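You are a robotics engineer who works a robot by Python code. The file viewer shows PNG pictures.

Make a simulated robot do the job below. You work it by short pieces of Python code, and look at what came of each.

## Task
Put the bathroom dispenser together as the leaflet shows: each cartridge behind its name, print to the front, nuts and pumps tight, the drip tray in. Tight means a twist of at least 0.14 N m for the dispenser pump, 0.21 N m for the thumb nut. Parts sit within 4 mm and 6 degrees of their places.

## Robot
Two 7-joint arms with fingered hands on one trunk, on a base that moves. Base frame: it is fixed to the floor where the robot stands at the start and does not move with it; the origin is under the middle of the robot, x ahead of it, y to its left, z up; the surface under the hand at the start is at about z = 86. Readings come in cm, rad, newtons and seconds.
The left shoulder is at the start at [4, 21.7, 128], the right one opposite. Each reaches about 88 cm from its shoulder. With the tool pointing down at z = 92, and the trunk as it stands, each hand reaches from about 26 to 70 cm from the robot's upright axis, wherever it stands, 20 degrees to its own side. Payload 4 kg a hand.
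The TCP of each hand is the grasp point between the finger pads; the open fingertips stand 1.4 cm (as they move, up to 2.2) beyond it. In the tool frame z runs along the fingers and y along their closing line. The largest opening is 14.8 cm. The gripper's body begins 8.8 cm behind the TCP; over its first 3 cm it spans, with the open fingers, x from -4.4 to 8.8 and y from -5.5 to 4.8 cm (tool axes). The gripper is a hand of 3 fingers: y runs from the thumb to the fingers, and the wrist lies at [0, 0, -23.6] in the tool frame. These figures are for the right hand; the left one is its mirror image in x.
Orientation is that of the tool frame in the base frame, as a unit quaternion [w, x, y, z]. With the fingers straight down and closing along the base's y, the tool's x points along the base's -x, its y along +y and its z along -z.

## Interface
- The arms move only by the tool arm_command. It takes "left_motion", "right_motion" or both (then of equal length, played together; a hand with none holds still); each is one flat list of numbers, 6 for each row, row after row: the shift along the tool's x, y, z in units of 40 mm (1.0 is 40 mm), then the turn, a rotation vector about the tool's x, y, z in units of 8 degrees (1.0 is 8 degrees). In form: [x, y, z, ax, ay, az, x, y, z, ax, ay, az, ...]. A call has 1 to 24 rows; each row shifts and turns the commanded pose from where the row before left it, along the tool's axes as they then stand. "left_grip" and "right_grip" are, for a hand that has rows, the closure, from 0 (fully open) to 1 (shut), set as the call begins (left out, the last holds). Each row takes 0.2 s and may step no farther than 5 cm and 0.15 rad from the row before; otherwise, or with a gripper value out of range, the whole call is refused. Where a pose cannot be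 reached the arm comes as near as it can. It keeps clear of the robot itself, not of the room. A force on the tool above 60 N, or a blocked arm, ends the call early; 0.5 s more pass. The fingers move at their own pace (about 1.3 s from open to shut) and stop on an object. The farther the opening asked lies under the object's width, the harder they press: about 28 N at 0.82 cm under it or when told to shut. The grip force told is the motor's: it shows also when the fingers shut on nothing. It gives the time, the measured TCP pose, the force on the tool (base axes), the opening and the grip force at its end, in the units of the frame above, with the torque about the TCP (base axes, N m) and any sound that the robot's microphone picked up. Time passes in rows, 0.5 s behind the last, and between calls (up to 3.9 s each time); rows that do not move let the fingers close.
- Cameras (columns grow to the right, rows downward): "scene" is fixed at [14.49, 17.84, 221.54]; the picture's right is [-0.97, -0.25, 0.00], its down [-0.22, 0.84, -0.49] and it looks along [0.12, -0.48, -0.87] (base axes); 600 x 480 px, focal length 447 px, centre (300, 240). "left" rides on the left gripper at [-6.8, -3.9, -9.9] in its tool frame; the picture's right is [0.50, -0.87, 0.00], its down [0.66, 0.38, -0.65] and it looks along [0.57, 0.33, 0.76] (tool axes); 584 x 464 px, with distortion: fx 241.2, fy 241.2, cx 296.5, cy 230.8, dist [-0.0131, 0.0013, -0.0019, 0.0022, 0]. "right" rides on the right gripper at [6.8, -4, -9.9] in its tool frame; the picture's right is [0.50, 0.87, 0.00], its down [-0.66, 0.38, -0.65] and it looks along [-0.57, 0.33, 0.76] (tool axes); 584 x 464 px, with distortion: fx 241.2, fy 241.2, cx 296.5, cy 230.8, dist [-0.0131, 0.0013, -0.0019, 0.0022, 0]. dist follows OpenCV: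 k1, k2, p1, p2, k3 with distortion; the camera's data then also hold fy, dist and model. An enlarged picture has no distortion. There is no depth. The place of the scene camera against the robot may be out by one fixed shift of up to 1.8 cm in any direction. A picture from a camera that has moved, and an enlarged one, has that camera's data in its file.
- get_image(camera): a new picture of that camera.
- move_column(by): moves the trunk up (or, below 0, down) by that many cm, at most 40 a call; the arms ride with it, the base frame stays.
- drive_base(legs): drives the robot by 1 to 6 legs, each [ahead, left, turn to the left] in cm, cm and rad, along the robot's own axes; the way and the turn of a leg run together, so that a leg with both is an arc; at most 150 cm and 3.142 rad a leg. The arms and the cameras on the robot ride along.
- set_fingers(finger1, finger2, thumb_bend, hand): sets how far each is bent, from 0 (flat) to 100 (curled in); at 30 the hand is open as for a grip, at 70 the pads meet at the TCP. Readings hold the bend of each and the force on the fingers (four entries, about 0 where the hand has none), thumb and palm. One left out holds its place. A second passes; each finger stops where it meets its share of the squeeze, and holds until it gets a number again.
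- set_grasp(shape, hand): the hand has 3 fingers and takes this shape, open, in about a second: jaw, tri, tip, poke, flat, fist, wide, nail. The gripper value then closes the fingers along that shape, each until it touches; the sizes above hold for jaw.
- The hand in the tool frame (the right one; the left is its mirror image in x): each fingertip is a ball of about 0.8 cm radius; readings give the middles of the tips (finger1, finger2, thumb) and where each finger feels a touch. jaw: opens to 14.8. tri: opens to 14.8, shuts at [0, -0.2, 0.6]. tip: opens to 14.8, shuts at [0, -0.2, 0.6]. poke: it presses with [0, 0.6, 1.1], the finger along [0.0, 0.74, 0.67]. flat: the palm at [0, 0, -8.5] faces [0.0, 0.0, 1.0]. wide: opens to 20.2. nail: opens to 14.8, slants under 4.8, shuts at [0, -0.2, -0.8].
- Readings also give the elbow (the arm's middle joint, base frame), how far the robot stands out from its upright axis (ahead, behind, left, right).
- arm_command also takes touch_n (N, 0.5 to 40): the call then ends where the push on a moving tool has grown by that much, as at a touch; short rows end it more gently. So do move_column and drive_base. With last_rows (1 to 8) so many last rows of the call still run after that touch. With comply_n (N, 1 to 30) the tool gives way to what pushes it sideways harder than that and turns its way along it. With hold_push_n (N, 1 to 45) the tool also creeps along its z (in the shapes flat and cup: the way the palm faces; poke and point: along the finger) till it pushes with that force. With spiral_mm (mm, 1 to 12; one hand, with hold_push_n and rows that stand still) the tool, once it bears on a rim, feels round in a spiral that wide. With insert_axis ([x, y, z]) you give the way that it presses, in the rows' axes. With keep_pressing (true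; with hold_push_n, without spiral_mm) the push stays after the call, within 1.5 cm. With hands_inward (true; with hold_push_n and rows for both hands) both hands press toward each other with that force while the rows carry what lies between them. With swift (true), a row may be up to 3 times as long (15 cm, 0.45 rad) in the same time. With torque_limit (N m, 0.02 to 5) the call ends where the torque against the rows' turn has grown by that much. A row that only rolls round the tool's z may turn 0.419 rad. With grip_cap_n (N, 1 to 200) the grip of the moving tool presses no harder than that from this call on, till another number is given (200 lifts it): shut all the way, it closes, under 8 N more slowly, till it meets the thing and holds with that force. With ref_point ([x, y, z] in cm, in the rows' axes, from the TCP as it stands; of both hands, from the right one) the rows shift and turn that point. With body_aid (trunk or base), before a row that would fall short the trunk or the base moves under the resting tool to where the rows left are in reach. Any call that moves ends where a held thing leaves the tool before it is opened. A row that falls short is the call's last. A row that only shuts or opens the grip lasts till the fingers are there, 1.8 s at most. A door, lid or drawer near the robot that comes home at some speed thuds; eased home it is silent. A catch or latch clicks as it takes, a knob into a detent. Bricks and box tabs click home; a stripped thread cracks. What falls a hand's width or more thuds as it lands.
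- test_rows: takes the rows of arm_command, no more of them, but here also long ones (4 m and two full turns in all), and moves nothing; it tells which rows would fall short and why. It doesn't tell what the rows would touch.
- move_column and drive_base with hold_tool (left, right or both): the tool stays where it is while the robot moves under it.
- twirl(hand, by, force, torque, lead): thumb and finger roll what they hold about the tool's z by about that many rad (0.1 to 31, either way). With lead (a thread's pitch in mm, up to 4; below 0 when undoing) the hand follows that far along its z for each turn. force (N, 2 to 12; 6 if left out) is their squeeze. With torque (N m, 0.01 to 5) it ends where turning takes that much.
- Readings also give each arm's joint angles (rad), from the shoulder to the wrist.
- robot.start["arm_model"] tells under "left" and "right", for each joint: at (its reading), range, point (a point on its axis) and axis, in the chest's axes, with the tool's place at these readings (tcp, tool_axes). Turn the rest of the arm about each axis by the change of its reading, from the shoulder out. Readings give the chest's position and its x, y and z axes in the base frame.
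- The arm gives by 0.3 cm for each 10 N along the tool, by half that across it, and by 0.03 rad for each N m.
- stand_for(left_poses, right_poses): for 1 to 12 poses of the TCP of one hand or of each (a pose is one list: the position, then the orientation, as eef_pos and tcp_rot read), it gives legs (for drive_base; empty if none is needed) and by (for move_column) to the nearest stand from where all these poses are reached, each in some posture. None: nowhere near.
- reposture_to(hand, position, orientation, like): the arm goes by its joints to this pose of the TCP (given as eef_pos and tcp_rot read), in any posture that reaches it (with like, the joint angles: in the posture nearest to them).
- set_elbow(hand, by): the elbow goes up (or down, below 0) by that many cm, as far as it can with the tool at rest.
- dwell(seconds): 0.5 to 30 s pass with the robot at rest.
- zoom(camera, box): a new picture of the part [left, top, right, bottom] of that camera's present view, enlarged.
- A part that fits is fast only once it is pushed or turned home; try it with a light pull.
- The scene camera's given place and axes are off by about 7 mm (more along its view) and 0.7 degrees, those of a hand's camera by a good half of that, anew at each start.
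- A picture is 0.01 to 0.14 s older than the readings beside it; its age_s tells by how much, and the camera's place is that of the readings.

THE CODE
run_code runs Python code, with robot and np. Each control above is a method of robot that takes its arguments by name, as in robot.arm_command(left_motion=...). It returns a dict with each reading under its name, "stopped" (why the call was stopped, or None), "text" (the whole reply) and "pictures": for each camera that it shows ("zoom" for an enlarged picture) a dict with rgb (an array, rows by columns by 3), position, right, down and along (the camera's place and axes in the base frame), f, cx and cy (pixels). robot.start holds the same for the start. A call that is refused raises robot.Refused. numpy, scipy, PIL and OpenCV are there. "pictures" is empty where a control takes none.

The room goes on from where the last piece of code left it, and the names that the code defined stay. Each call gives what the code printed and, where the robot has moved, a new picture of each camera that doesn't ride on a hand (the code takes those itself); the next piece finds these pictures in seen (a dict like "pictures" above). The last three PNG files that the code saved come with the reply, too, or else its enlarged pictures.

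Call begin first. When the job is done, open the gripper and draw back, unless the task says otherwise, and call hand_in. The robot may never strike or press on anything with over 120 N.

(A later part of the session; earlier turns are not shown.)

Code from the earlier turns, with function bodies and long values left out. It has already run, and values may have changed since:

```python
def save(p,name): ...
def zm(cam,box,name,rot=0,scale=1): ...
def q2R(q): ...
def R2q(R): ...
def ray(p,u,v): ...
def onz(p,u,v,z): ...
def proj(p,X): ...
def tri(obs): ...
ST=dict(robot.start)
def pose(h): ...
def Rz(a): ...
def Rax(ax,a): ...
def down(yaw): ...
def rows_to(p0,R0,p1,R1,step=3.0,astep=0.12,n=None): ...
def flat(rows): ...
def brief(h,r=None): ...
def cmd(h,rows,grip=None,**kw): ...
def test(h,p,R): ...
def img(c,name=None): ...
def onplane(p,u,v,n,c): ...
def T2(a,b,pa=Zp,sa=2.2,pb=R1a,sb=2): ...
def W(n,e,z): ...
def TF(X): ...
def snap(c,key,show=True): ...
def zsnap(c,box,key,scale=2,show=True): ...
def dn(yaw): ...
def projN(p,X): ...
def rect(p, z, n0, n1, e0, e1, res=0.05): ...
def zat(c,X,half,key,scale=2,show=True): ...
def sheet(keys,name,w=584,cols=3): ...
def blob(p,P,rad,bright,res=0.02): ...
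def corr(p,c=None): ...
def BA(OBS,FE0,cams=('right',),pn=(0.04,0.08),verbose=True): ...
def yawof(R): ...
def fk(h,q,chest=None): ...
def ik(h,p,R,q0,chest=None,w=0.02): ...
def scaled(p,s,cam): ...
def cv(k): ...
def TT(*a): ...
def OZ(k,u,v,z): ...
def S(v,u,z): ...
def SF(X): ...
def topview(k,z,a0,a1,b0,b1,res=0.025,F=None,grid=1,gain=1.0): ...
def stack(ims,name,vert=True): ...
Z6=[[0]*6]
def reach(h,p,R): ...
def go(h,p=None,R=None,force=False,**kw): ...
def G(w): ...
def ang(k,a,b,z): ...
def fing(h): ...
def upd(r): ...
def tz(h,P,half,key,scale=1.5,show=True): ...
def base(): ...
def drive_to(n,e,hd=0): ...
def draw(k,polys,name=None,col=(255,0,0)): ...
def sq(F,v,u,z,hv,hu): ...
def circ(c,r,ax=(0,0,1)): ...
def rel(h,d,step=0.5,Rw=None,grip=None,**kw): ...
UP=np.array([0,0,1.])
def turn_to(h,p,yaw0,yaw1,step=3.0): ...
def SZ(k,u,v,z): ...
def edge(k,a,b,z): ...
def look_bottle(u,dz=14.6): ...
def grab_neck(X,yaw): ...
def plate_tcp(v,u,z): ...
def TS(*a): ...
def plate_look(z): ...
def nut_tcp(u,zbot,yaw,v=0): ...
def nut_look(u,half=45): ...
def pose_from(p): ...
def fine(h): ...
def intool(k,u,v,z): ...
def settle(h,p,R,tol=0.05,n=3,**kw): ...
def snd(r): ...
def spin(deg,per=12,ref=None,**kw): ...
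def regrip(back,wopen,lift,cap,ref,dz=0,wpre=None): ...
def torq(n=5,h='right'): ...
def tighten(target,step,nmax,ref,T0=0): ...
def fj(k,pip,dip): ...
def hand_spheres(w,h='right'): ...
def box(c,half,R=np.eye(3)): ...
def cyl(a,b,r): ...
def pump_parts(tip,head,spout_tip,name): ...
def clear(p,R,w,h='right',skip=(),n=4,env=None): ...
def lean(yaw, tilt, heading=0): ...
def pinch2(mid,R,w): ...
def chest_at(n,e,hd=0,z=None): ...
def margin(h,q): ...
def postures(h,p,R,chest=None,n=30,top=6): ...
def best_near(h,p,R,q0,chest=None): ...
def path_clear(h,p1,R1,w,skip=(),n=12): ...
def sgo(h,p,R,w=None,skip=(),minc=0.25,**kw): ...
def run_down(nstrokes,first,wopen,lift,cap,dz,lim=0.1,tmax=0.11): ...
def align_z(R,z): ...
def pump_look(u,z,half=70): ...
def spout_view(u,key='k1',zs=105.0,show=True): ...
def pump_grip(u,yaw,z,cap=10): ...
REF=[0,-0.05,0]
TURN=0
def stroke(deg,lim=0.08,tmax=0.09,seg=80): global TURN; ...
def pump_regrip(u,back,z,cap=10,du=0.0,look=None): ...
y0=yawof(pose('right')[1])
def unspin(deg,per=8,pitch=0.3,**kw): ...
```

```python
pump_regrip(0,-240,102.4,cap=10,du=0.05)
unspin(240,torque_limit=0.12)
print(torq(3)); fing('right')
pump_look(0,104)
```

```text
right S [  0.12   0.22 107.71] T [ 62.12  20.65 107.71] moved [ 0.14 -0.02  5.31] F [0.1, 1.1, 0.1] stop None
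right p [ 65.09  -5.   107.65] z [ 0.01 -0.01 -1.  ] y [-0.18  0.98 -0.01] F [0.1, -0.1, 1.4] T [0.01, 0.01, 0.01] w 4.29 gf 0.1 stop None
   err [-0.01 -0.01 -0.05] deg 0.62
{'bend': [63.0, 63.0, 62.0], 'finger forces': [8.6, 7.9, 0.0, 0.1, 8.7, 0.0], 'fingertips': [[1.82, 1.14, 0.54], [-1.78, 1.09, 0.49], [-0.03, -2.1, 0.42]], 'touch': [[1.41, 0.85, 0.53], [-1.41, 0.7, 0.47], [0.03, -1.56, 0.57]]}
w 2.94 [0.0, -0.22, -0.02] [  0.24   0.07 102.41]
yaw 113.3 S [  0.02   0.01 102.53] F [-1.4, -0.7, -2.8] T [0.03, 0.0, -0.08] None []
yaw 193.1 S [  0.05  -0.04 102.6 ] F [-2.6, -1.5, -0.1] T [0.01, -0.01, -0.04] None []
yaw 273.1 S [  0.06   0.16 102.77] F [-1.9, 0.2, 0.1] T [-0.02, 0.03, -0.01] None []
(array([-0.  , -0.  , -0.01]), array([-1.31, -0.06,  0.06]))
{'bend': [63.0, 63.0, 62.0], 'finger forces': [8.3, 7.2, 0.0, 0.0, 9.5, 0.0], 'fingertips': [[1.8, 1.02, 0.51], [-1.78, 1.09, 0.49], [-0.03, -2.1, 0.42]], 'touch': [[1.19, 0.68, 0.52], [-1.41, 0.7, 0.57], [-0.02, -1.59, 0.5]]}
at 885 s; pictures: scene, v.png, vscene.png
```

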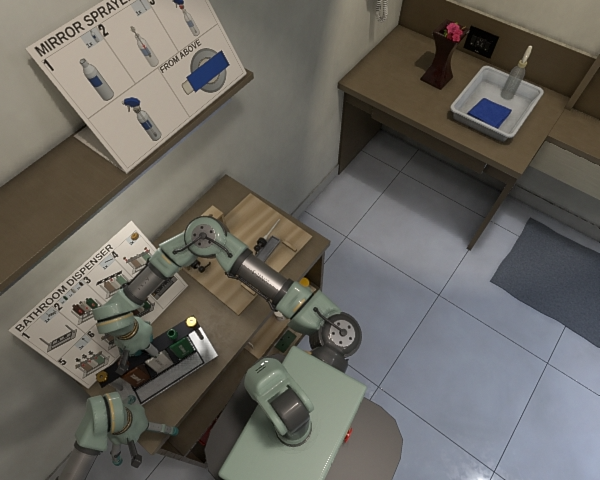

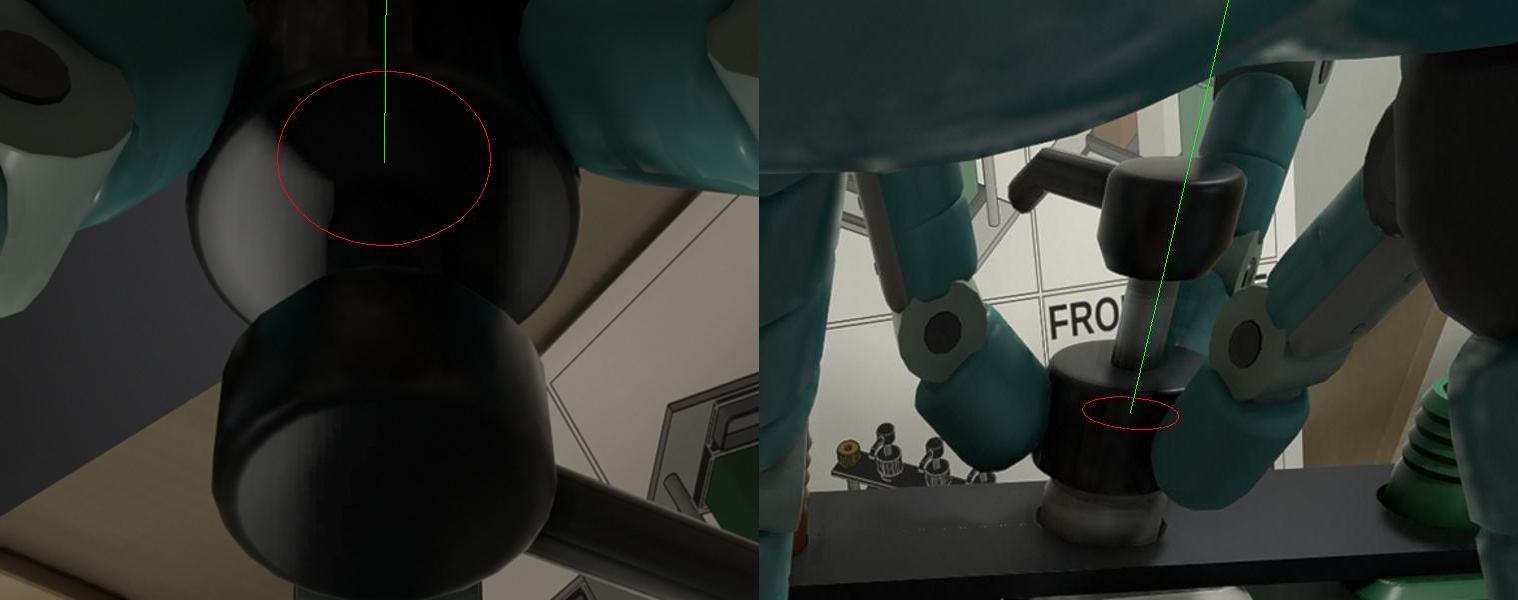

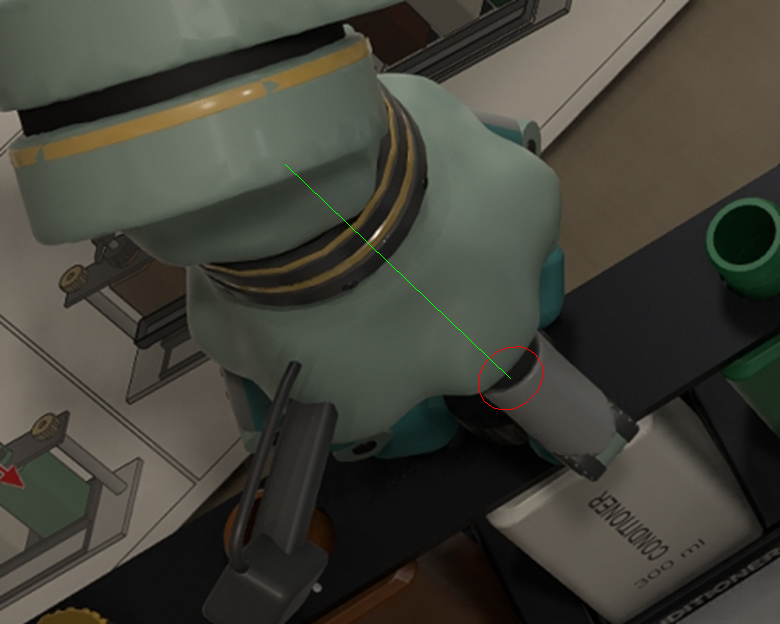

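```python
pump_regrip(0,-245,102.65,cap=10,du=0.05)
spout_view(0,'k1')
unspin(260,torque_limit=0.12)
print(torq(3)); fing('right')
for i in range(4):
    rel('right',UP*0.15,step=0.15); print(torq(2))
    if abs(ST['right_mean force'][2])>2.5: break
pump_look(0,104)
spout_view(0,'k2',zs=106)
```

```text
right S [  0.11   0.01 107.75] T [ 62.04  20.46 107.75] moved [-0.01 -0.06  4.97] F [-0.6, 0.1, -0.3] stop None
right p [ 64.94  -5.17 108.05] z [ 0.  0. -1.] y [-0.09  1.    0.  ] F [1.0, 0.4, 0.0] T [0.0, 0.03, 0.0] w 4.36 gf 0.0 stop None
   err [-0.16 -0.18  0.35] deg 0.14
{'bend': [63.0, 64.0, 61.0], 'finger forces': [5.3, 4.5, 0.0, 0.0, 5.7, 0.0], 'fingertips': [[1.78, 1.1, 0.47], [-1.82, 0.99, 0.38], [-0.04, -2.18, 0.48]], 'touch': [[1.39, 0.78, 0.45], [-1.19, 0.81, 0.39], [0.05, -1.76, 0.59]]}
w 3.16 [-0.17, -0.36, 0.08] [ -0.12   0.27 102.62]
yaw 106.9 S [  0.04   0.2  102.61] F [-1.8, -0.9, -0.6] T [-0.02, 0.04, -0.07] None []
yaw 185.7 S [  0.07   0.   102.78] F [-1.1, -0.5, -0.1] T [-0.01, 0.05, -0.05] None []
yaw 264.5 S [  0.16   0.03 102.88] F [-2.4, -0.9, -1.8] T [-0.01, 0.02, -0.05] None []
yaw 287.9 S [  0.05   0.14 102.91] F [-1.0, 0.3, 0.2] T [0.0, -0.03, 0.03] None []
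(array([0.03, 0.02, 0.01]), array([-0.13, -0.12, -0.14]))
{'bend': [63.0, 64.0, 61.0], 'finger forces': [5.5, 4.6, 0.0, 0.1, 5.3, 0.0], 'fingertips': [[1.89, 1.05, 0.48], [-1.86, 1.05, 0.54], [-0.04, -2.18, 0.48]], 'touch': [[1.34, 0.72, 0.52], [-1.28, 0.74, 0.57], [0.08, -1.55, 0.56]]}
right S [  0.07   0.19 103.05] T [ 62.06  20.64 103.05] moved [0.07 0.02 0.15] F [0.6, -0.2, 0.2] stop None
(array([-0.01,  0.01,  0.  ]), array([-0.46, -0.85, -0.34]))
right S [  0.08   0.18 103.29] T [ 62.07  20.63 103.29] moved [ 0.   -0.03  0.21] F [0.5, 0.4, -1.0] stop None
(array([-0.03,  0.03,  0.  ]), array([-0.26, -0.28, -0.26]))
right S [ -0.07   0.26 103.44] T [ 61.95  20.75 103.44] moved [-0.06  0.17  0.13] F [-0.9, -0.7, 0.4] stop None
(array([-0.01, -0.01,  0.  ]), array([-1.23, -0.95, -0.2 ]))
right S [ -0.09   0.24 103.48] T [ 61.92  20.74 103.48] moved [-0.03 -0.01  0.04] F [0.1, -0.5, -1.0] stop None
(array([0.  , 0.03, 0.01]), array([-0.68, -0.6 , -0.27]))
at 918 s; pictures: scene, v.png, vscene.png, k2.png
```

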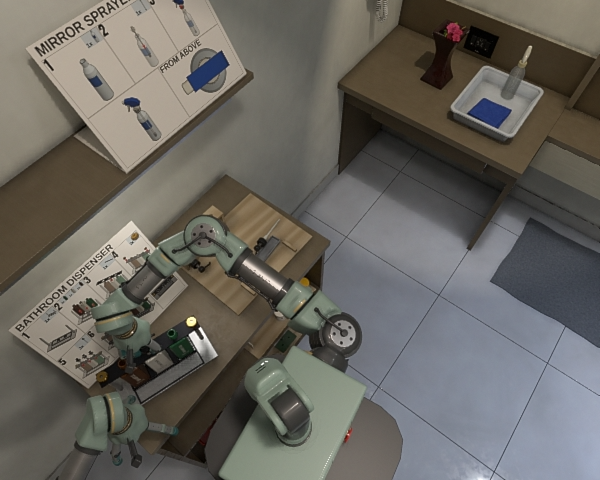

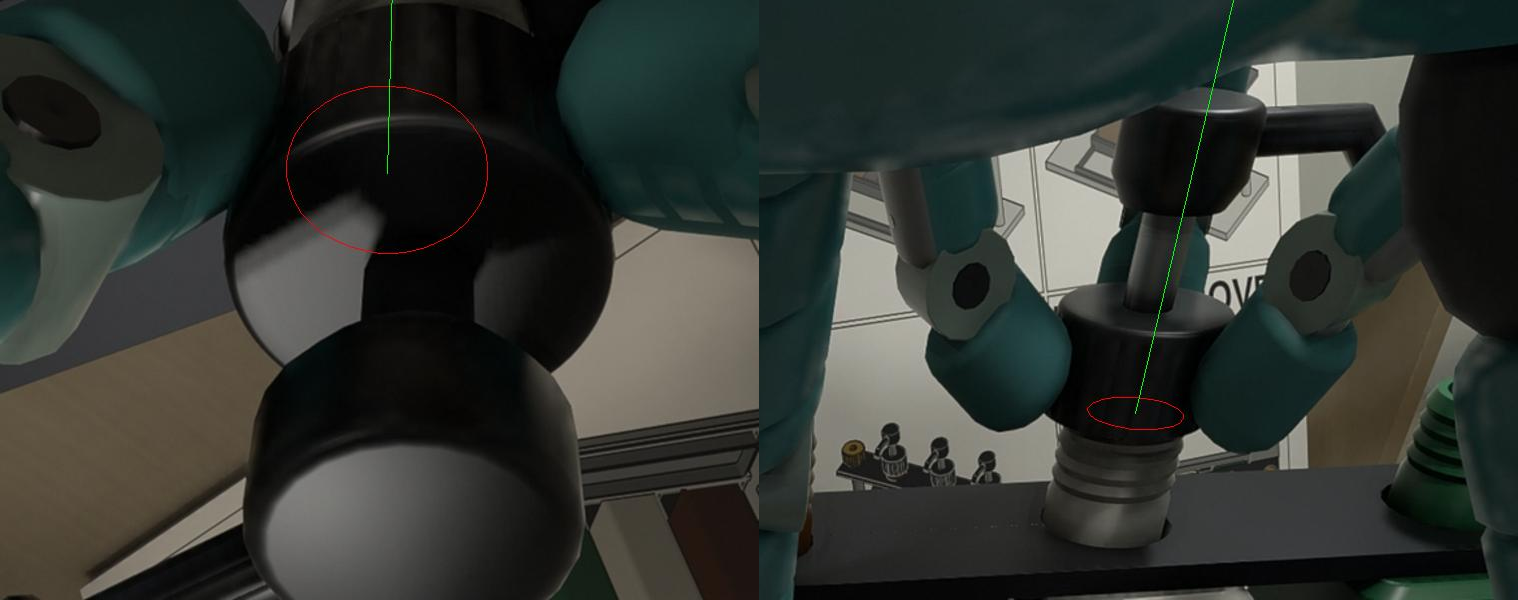

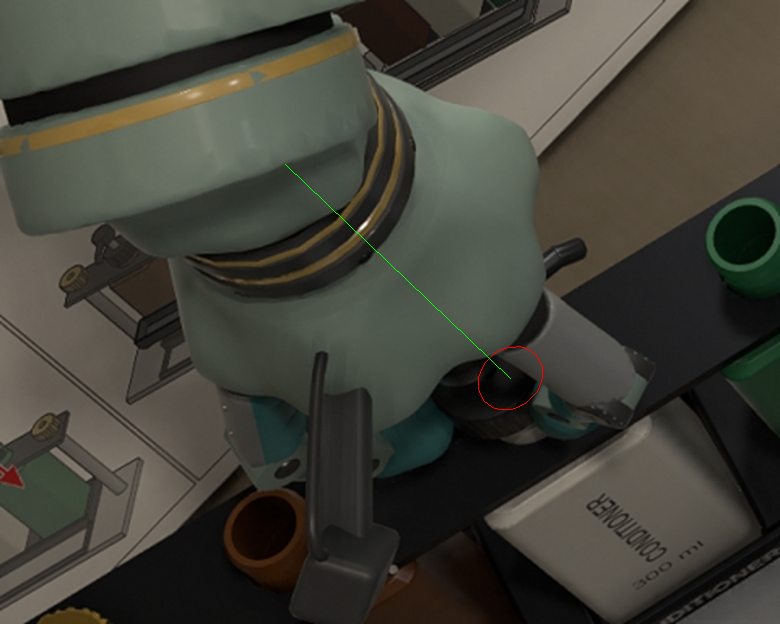

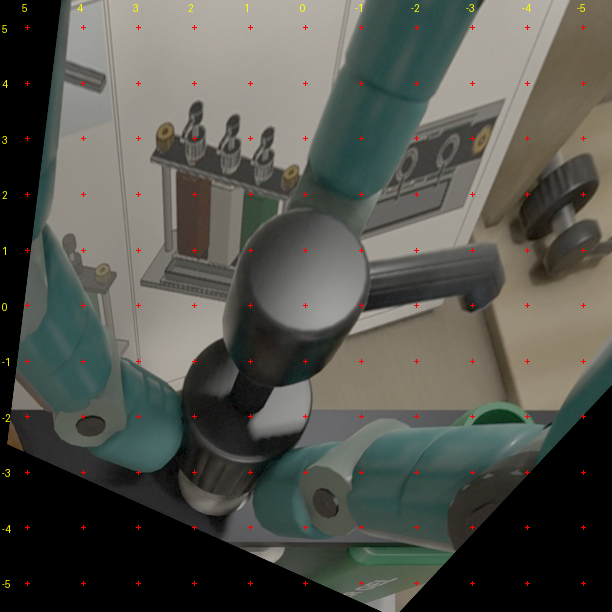

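```python
rel('right',UP*0.3,step=0.15)
spin(106,per=8,ref=REF,torque_limit=0.1)
print(torq(2))
pump_look(0,104)
spout_view(0,'k2',zs=106.6)
```

```text
right S [  0.1    0.24 103.69] T [ 62.1   20.68 103.69] moved [-0.09  0.04  0.16] F [0.1, 1.0, -0.2] stop None
yaw 182.2 S [  0.12  -0.01 103.79] F [1.1, -0.7, -0.5] T [0.01, 0.0, -0.02] None []
(array([-0.  ,  0.  ,  0.02]), array([-0.17,  0.02, -0.2 ]))
at 923 s; pictures: scene, v.png, vscene.png, k2.png
```

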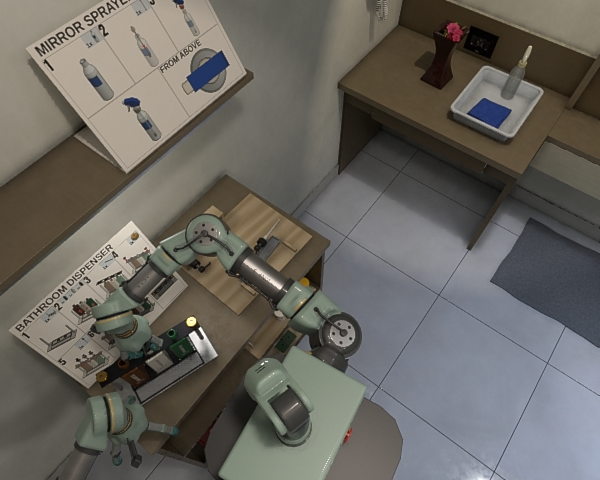

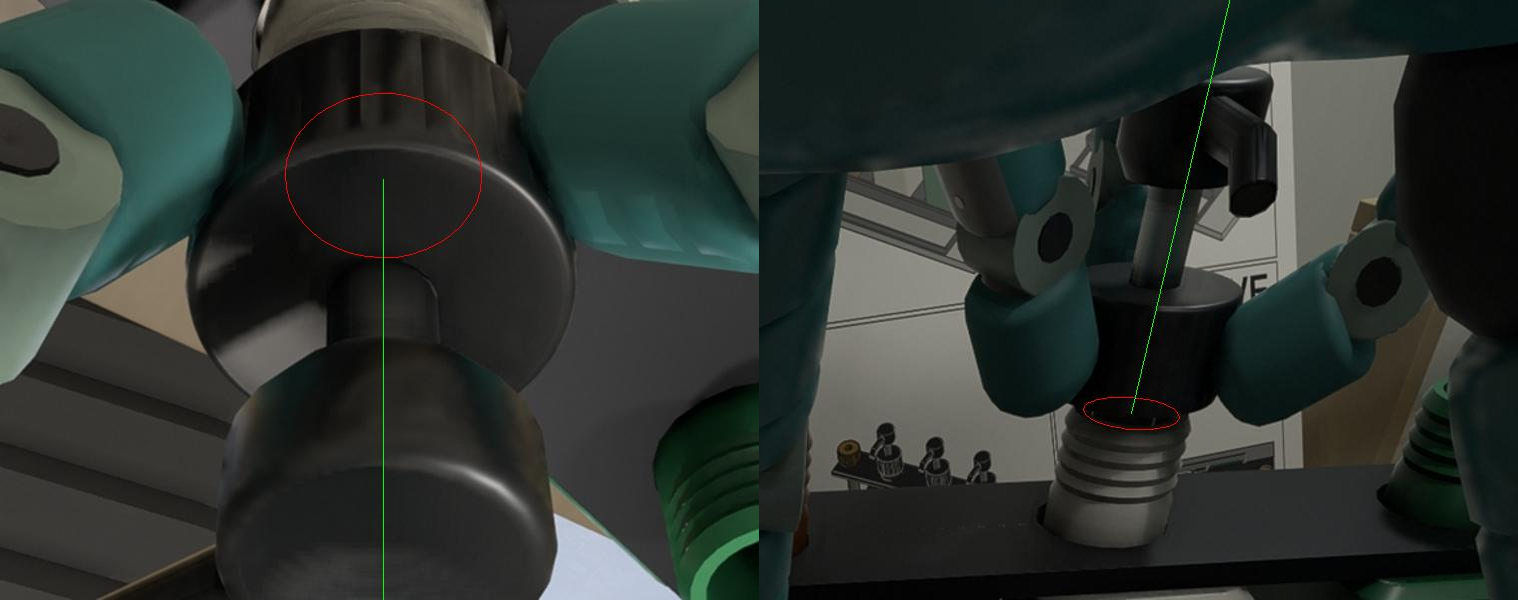

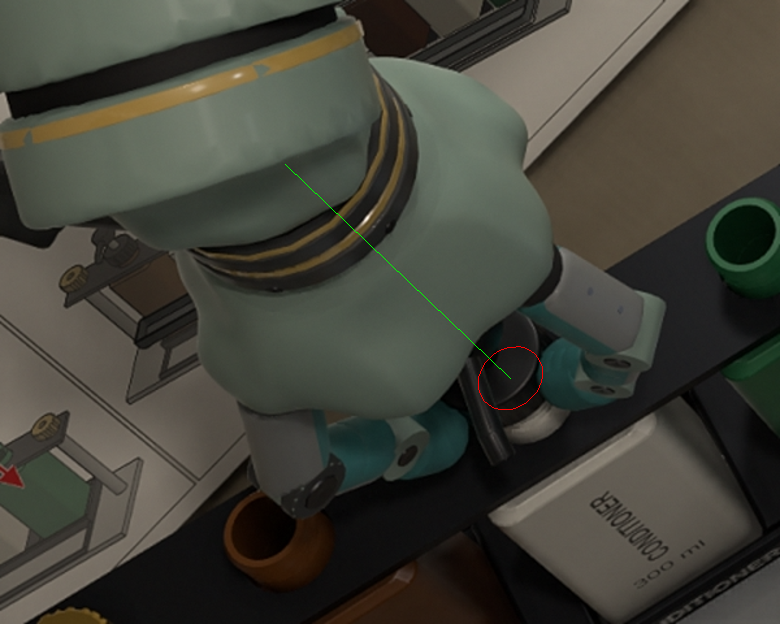

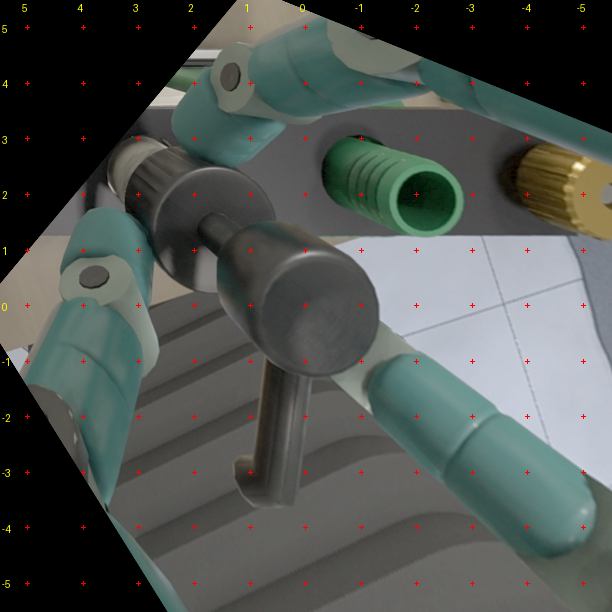

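```python
for i in range(10):
    rel('right',-UP*0.12,step=0.12); T,F=torq(1); print(T,F)
    if abs(F[2])>1.2: break
TURN=0
stroke(150,lim=0.08)
print(TURN,torq(3))
pump_look(0,104)
spout_view(0,'k2',zs=105.6)
```

```text
right S [  0.15   0.03 103.72] T [ 62.09  20.47 103.72] moved [ 0.04  0.04 -0.11] F [0.1, -0.6, 0.8] stop None
[-0.03 -0.02 -0.02] [ 0.08 -0.39  0.2 ]
right S [  0.08  -0.   103.58] T [ 62.01  20.45 103.58] moved [-0.1  -0.08 -0.13] F [0.8, -0.3, 0.1] stop None
[ 0.03  0.   -0.01] [0.44 0.07 0.63]
right S [  0.03   0.02 103.54] T [ 61.97  20.49 103.54] moved [-0.01  0.02 -0.04] F [0.4, -0.4, 1.5] stop None
[0.03 0.05 0.  ] [0.63 0.08 1.57]
yaw 102.2 S [  0.01   0.04 103.08] F [-0.1, 0.0, 0.2] T [0.02, 0.02, -0.04] None []
yaw 32.2 S [  0.06   0.11 102.72] F [-0.5, -0.8, -0.3] T [0.01, 0.01, 0.05] None []
149.9751945961689 (array([-0.02,  0.  ,  0.03]), array([-0.39, -0.63,  0.94]))
at 933 s; pictures: scene, v.png, vscene.png, k2.png
```

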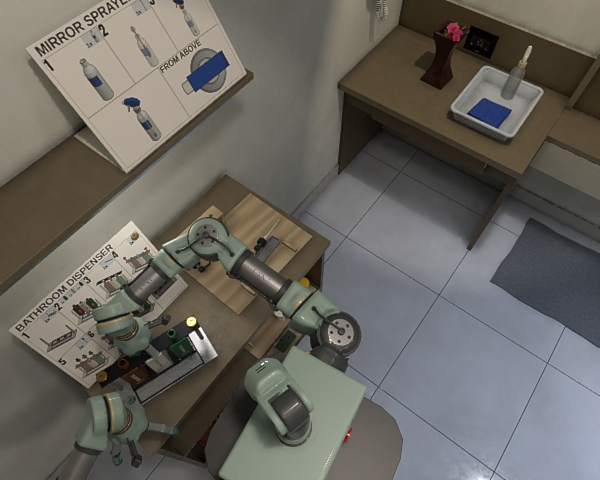

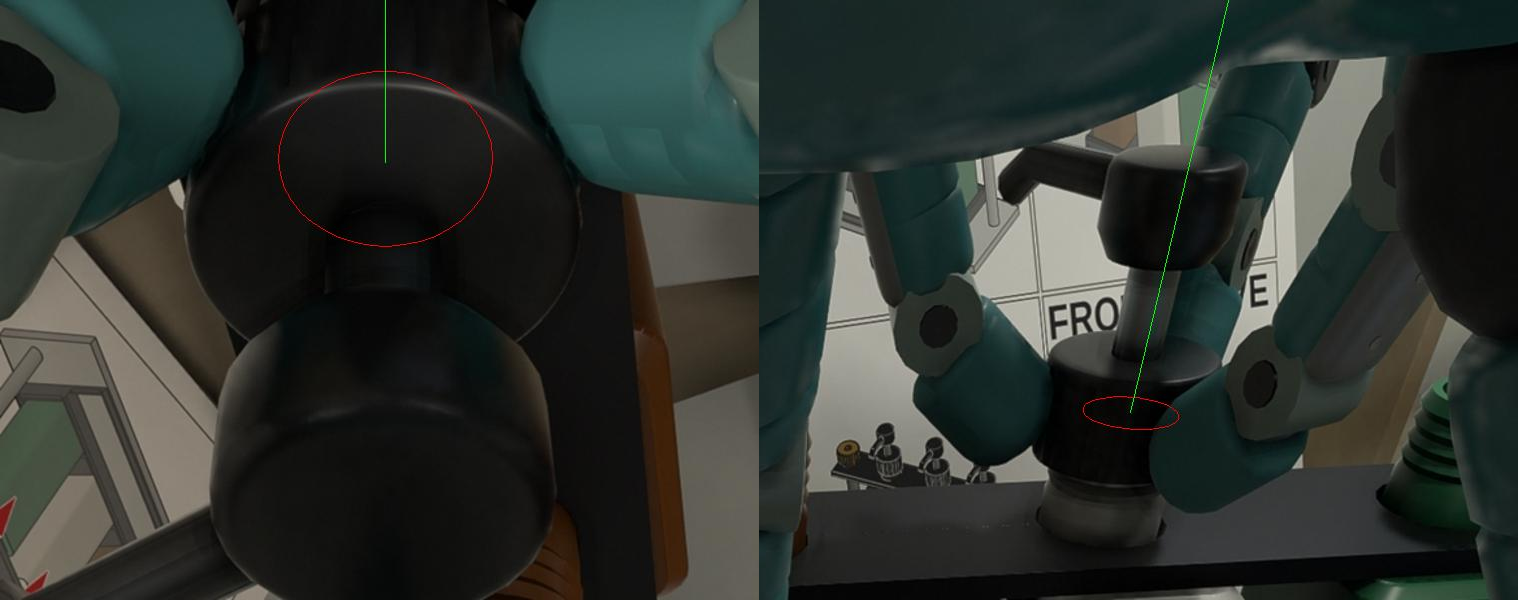

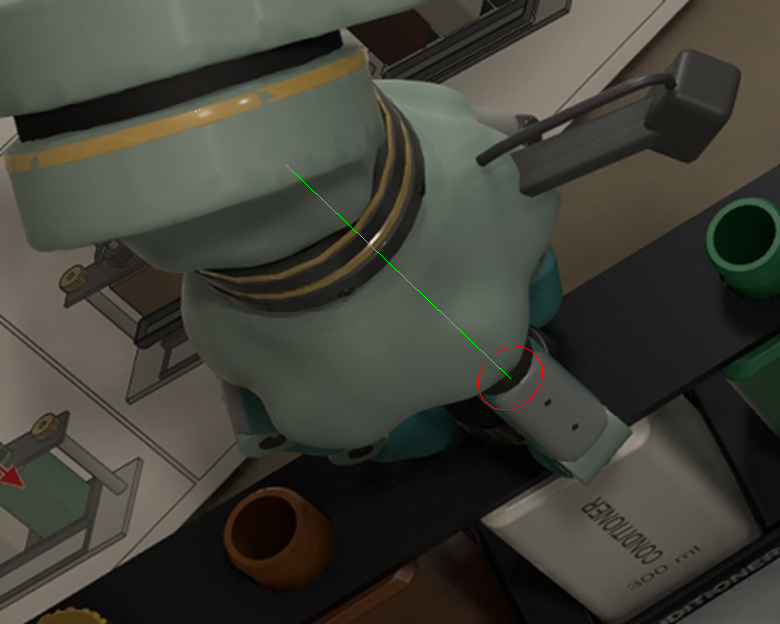

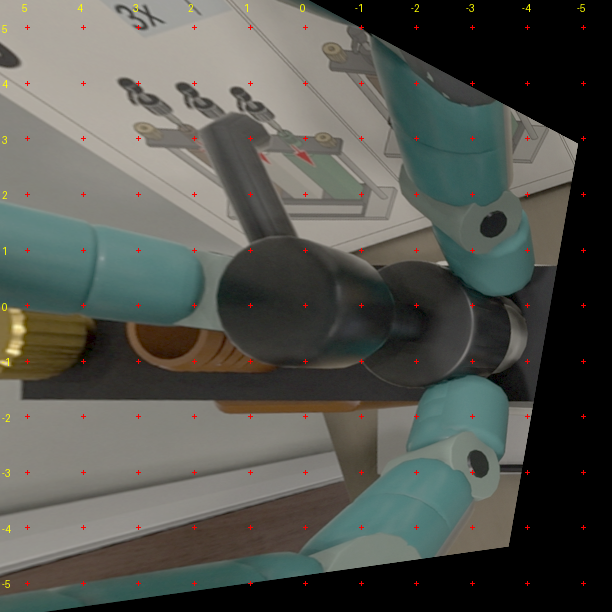

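```python
unspin(165,torque_limit=0.12)
for i in range(4):
    rel('right',UP*0.12,step=0.12); T,F=torq(2); print(T,F)
    if abs(F[2])>2.5: break
pump_look(0,104)
spout_view(0,'k2',zs=106.1)
```

```text
yaw 110.6 S [  0.14  -0.01 102.84] F [0.4, 0.2, 2.5] T [-0.01, 0.0, -0.05] None []
yaw 189.4 S [  0.05   0.14 102.77] F [-0.4, 0.6, -0.3] T [-0.02, 0.02, -0.01] None []
yaw 197.1 S [  0.05   0.15 102.76] F [-1.1, -0.1, 0.3] T [-0.04, 0.0, -0.02] None []
right S [  0.05   0.17 102.76] T [ 62.04  20.63 102.76] moved [0.01 0.01 0.  ] F [-1.2, -0.8, -0.2] stop None
[-0.03  0.03  0.01] [-1.66 -1.02 -0.28]
right S [  0.08   0.12 102.9 ] T [ 62.05  20.58 102.9 ] moved [-0.05 -0.09  0.07] F [-1.0, -0.8, -0.2] stop None
[ 0.   -0.01 -0.02] [ 0.12  0.13 -0.  ]
right S [  0.08   0.17 103.17] T [ 62.06  20.62 103.17] moved [0.06 0.03 0.22] F [0.1, -0.4, 0.5] stop None
[-0.03  0.01 -0.03] [-0.2   0.   -0.21]
right S [  0.01   0.09 103.38] T [ 61.97  20.57 103.38] moved [-0.06 -0.02  0.26] F [0.6, 0.4, 0.5] stop None
[0.   0.01 0.01] [ 0.2  -0.18 -0.05]
at 946 s; pictures: scene, v.png, vscene.png, k2.png
```

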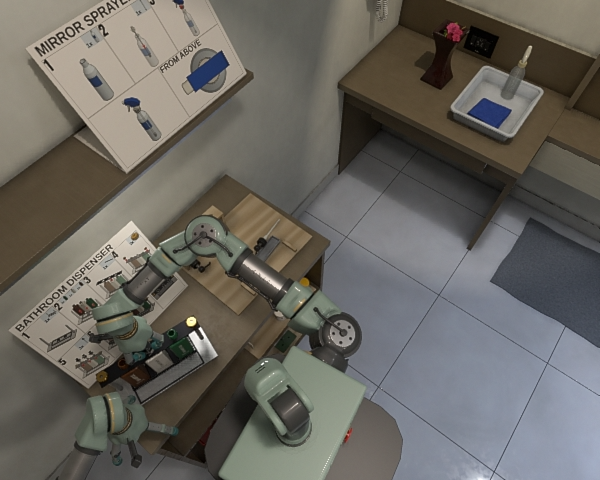

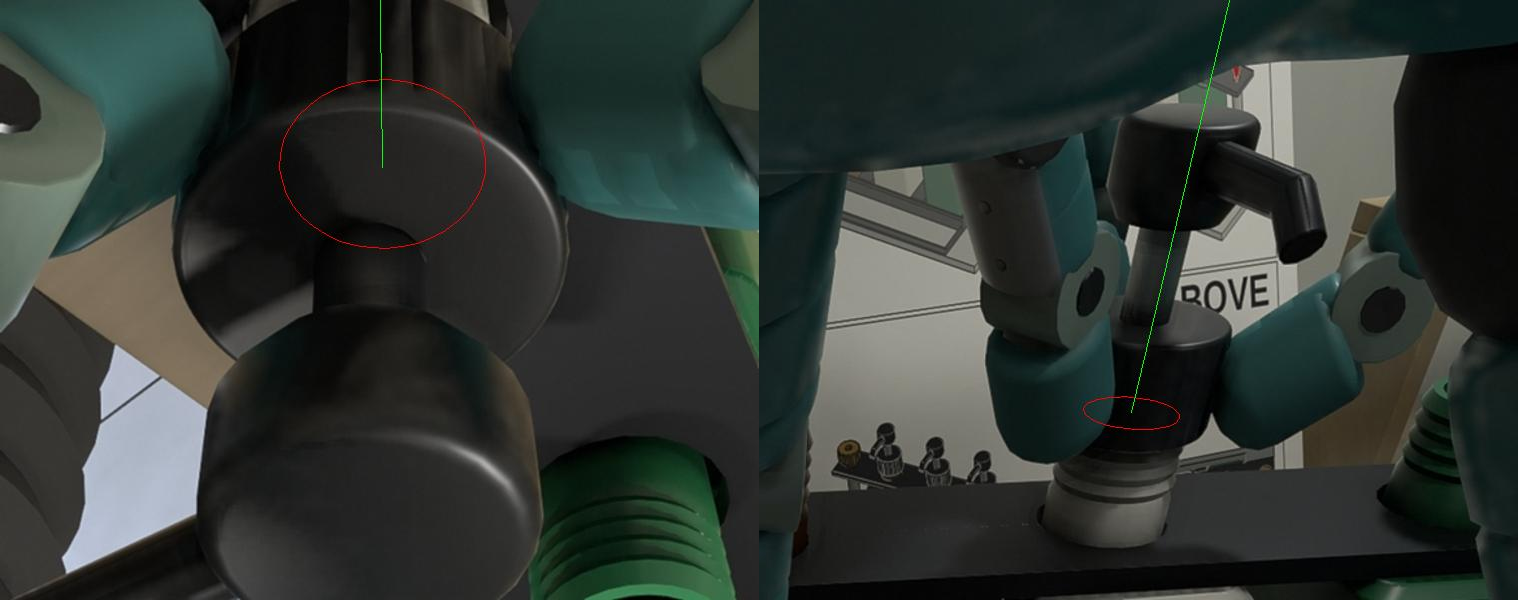

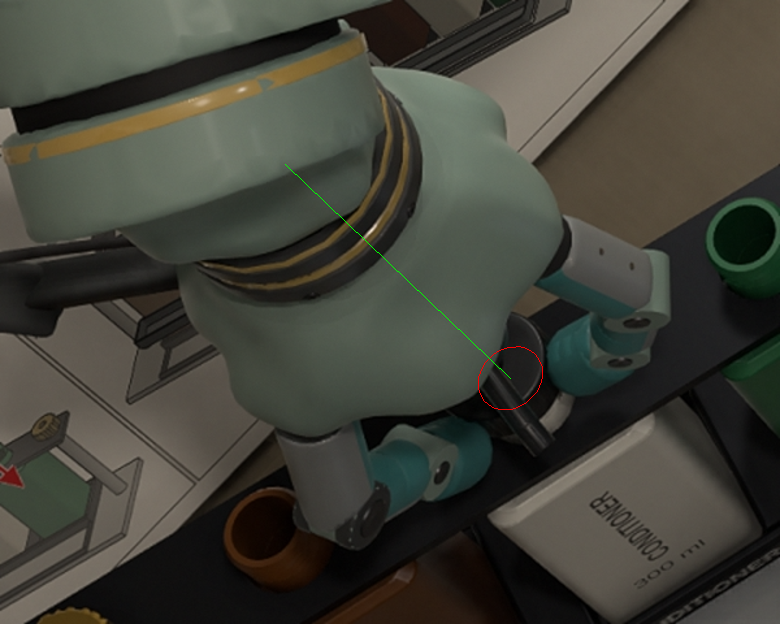

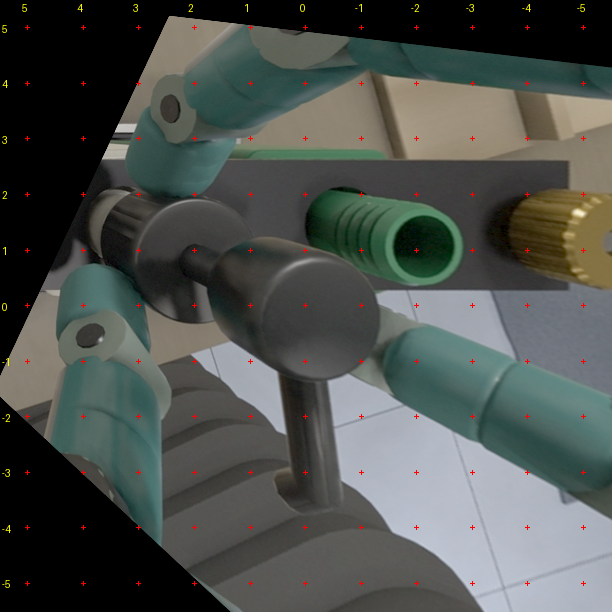

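```python
spin(14.5,per=5,ref=REF)
spout_view(0,'k1',zs=106.1)
for i in range(8):
    r=cmd('right',[[0,0,0.1/4,0,0,0]]); T,F=torq(2); print(SF(pose('right')[0]),T,F,snd(r))
    if F[2]>3.0 or F[2]<-1.2: break
pump_look(0,104)
```

```text
yaw 182.6 S [  0.09  -0.05 103.27] F [0.6, 0.1, 0.2] T [0.01, -0.02, 0.0] None []
[  0.03   0.08 103.16] [ 0.01 -0.02 -0.  ] [-0.35  0.02 -0.12] []
[ -0.11   0.04 103.11] [ 0.01 -0.01  0.02] [ 0.09  0.18 -0.04] []
[ -0.01   0.1  103.06] [-0.01  0.    0.01] [-0.03 -0.15 -0.16] []
[ -0.08   0.13 102.87] [-0.03  0.    0.03] [-0.02 -0.24 -0.14] []
[  0.07   0.19 102.84] [ 0.    0.04 -0.01] [-0.91 -0.22 -0.66] []
[ -0.11   0.06 102.65] [0.04 0.01 0.  ] [-0.33  0.15  1.96] []
[  0.04   0.08 102.75] [ 0.01 -0.04 -0.01] [-0.53 -0.23  2.89] []
[  0.04   0.13 102.73] [-0.01 -0.01 -0.01] [-0.88 -0.45  4.83] []
at 959 s; pictures: scene, k1.png, v.png, vscene.png
```

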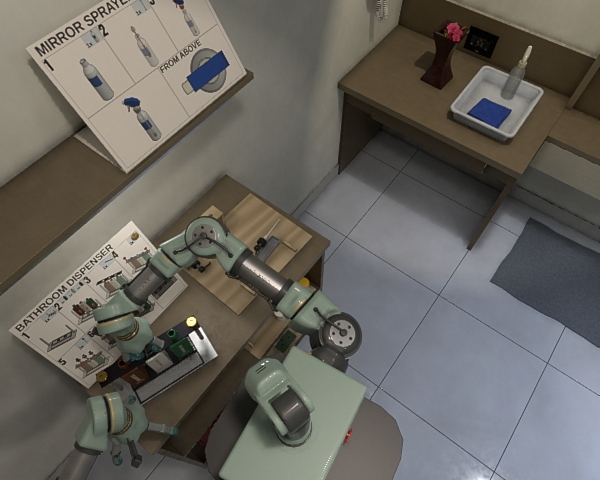

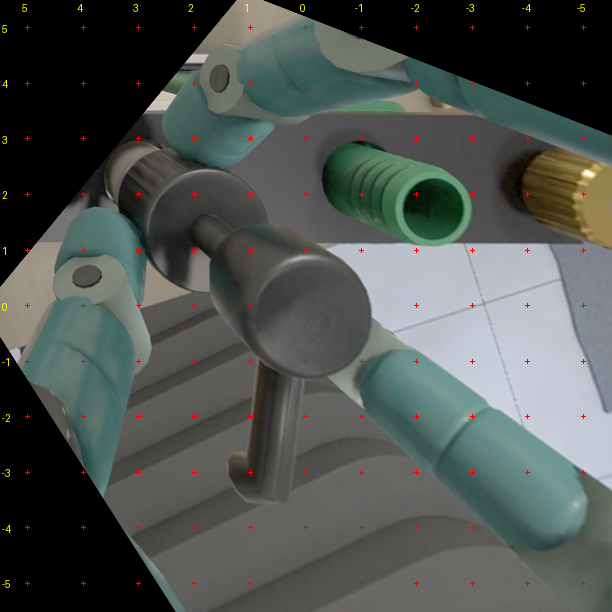

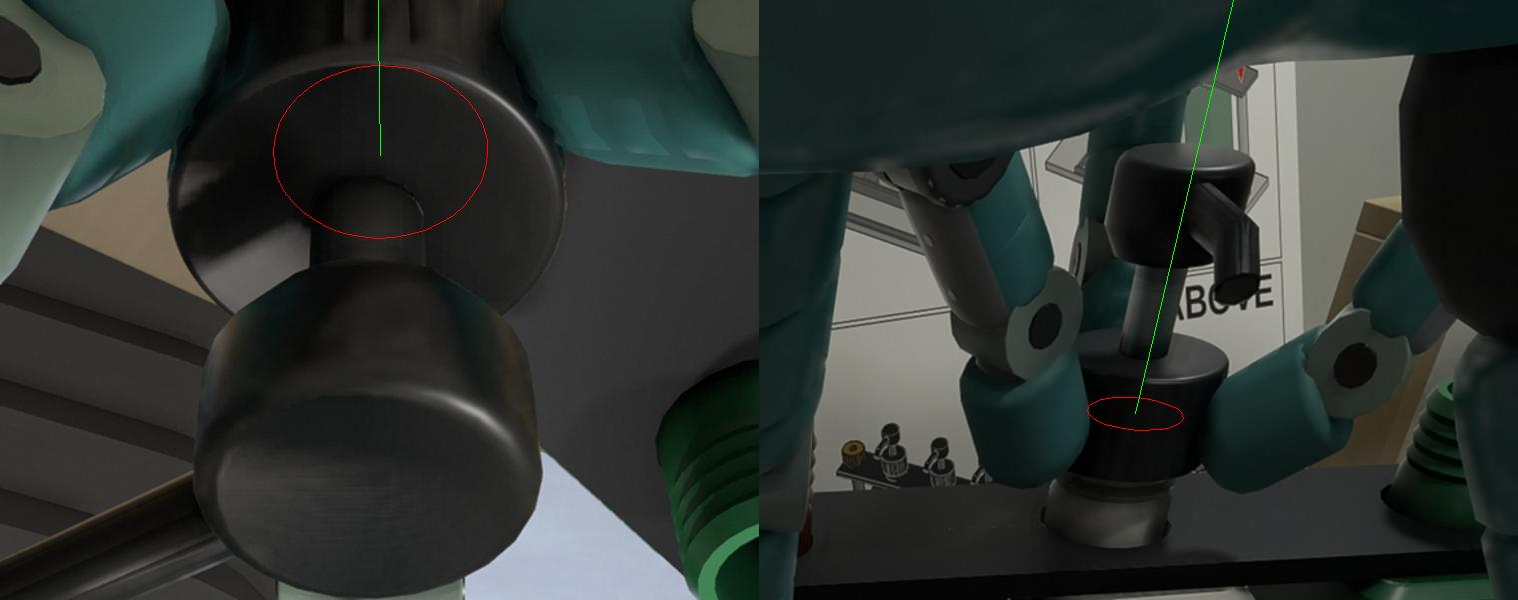

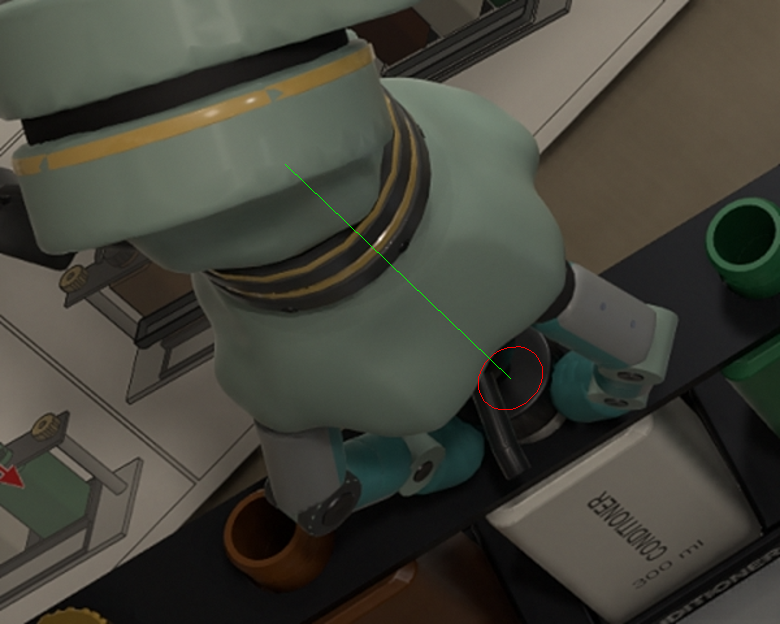

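```python
cmd('right',[[0,0,-0.1/4,0,0,0]])
TURN=0
stroke(150,lim=0.08); print(TURN,torq(3))
pump_regrip(0,240,102.55,cap=10,du=0.05)
stroke(240,lim=0.08); print(TURN,torq(3))
pump_look(0,104)
spout_view(0,'k2',zs=105.3)
```

```text
yaw 102.7 S [ -0.01   0.12 102.74] F [-0.7, -0.4, 0.7] T [0.01, 0.0, 0.02] None []
yaw 32.7 S [ -0.1    0.19 102.6 ] F [0.1, 0.5, 0.5] T [0.0, -0.01, 0.04] None []
149.8673203392009 (array([-0.03,  0.  ,  0.01]), array([ 0.09, -0.67,  0.67]))
right S [ -0.03   0.2  107.73] T [ 61.97  20.69 107.73] moved [ 0.05 -0.04  5.16] F [0.5, -0.2, 0.2] stop None
right p [ 64.91  -4.87 107.69] z [-0. -0. -1.] y [ 0.94 -0.34 -0.  ] F [-0.5, 0.8, 0.4] T [0.03, -0.01, 0.03] w 4.35 gf 0.1 stop None
   err [-0.19  0.12 -0.01] deg 0.23
{'bend': [64.0, 63.0, 62.0], 'finger forces': [4.3, 5.0, 0.0, 0.1, 5.8, 0.0], 'fingertips': [[1.82, 1.02, 0.53], [-1.87, 1.14, 0.52], [-0.02, -2.19, 0.48]], 'touch': [[1.34, 0.74, 0.51], [-1.35, 0.68, 0.52], [-0.02, -1.58, 0.53]]}
w 3.05 [-0.43, 0.25, -0.1] [ -0.02   0.21 102.48]
yaw 192.6 S [  0.01   0.11 102.43] F [-1.6, -1.2, 0.9] T [0.02, 0.05, 0.02] None []
yaw 112.7 S [  0.07   0.07 102.3 ] F [-2.2, -0.6, 2.6] T [0.01, -0.01, 0.03] None []
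yaw 32.5 S [ -0.02   0.28 102.27] F [-2.0, -0.7, 2.5] T [0.0, 0.0, 0.06] None []
390.1621090616097 (array([-0.02,  0.03,  0.06]), array([-1.51, -0.32,  2.85]))
at 991 s; pictures: scene, v.png, vscene.png, k2.png
```

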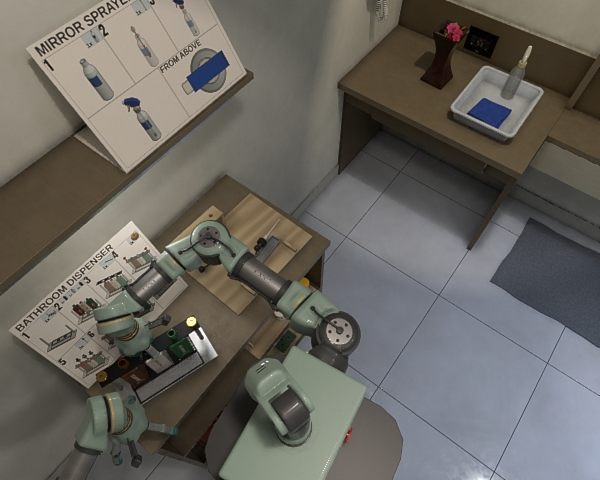

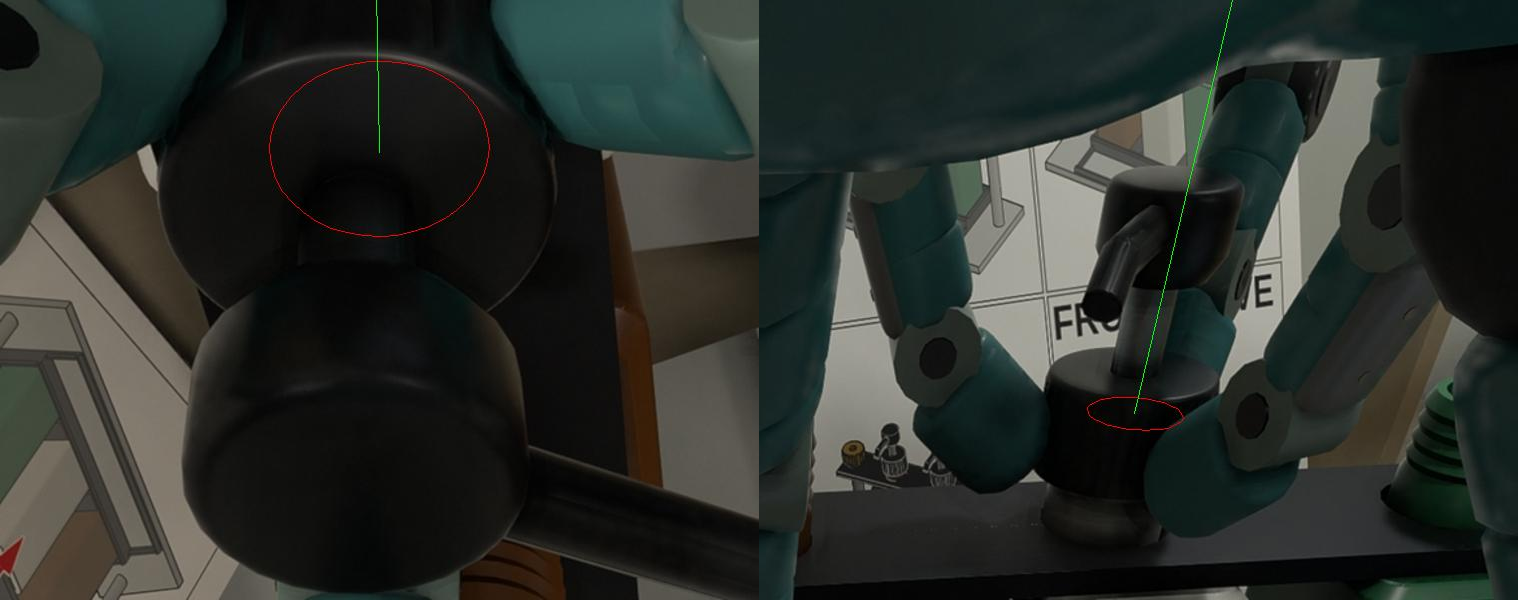

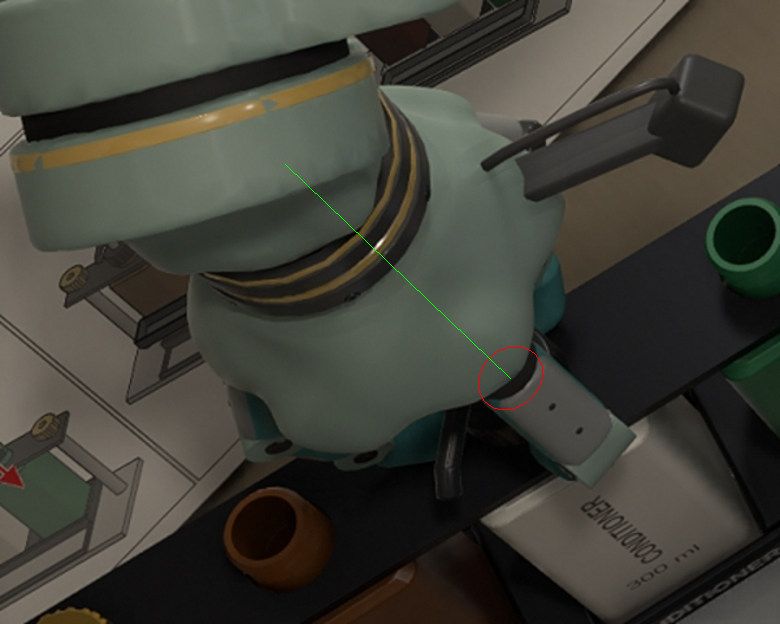

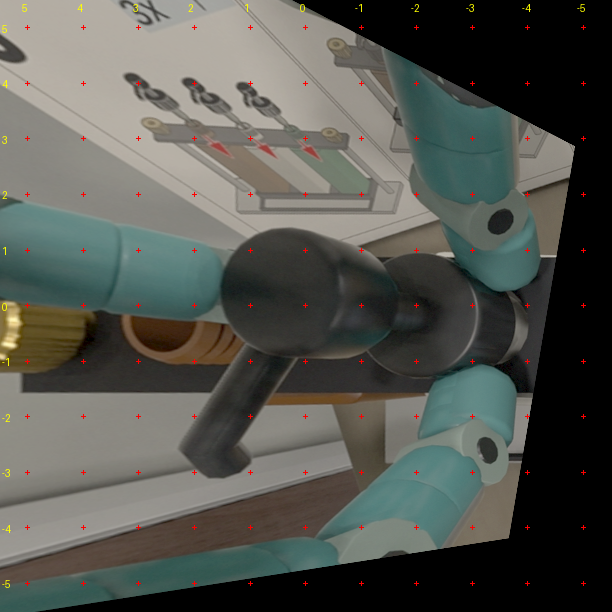

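```python
pump_regrip(0,240,102.35,cap=10,du=0.05)
s=stroke(210,lim=0.08,seg=70); print(s,TURN,torq(3))
if not s:
    y0=yawof(pose('right')[1])
    s=tighten(0.11,5,8,REF)
    TURN+=(y0-yawof(pose('right')[1])+30)%360-30
print(s,TURN)
pump_look(0,104)
spout_view(0,'k2',zs=105.1)
```

```text
right S [  0.08   0.26 107.66] T [ 62.09  20.7  107.66] moved [ 0.04 -0.08  5.44] F [-0.1, 0.0, 0.7] stop None
right p [ 65.31  -5.11 107.86] z [-0.   -0.01 -1.  ] y [ 0.94 -0.34  0.  ] F [0.7, 0.1, 0.4] T [-0.01, -0.04, 0.02] w 4.12 gf 0.0 stop None
   err [ 0.21 -0.12  0.16] deg 0.38
{'bend': [63.0, 63.0, 63.0], 'finger forces': [8.1, 8.4, 0.0, 0.1, 8.8, 0.0], 'fingertips': [[1.89, 1.1, 0.58], [-1.87, 1.12, 0.64], [0.03, -2.11, 0.64]], 'touch': [[1.42, 0.81, 0.55], [-1.29, 0.77, 0.6], [0.04, -1.54, 0.63]]}
w 2.76 [-0.15, -0.02, 0.14] [  0.09  -0.03 102.3 ]
yaw 202.4 S [  0.13   0.06 102.15] F [-0.6, 0.3, 1.6] T [-0.02, 0.04, 0.0] None []
yaw 132.6 S [ -0.01  -0.08 102.09] F [-0.8, 0.1, -0.5] T [-0.01, 0.03, 0.05] None []
yaw 62.6 S [  0.04   0.09 102.02] F [-0.5, -0.4, 2.1] T [0.01, 0.01, 0.05] None []
False 599.9203464533164 (array([-0.02,  0.01,  0.03]), array([-0.42,  0.39,  2.43]))
0 yaw 57.6 Tz 0.033 [-0.08  0.14  1.22] [] None
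1 yaw 52.6 Tz 0.033 [0.14 0.25 0.76] [] None
2 yaw 47.3 Tz 0.033 [0.11 0.21 0.81] [] None
3 yaw 42.7 Tz 0.013 [0.32 0.28 1.24] [] None
4 yaw 37.6 Tz 0.033 [ 0.4  -0.08  0.91] [] None
5 yaw 32.6 Tz 0.027 [-0.07 -0.1   0.91] [] None
6 yaw 27.4 Tz 0.037 [-0.52 -0.    1.01] [] None
7 yaw 22.6 Tz 0.020 [-0.47 -0.27  0.81] [] None
False 639.9124125083151
at 1035 s; pictures: scene, v.png, vscene.png, k2.png
```

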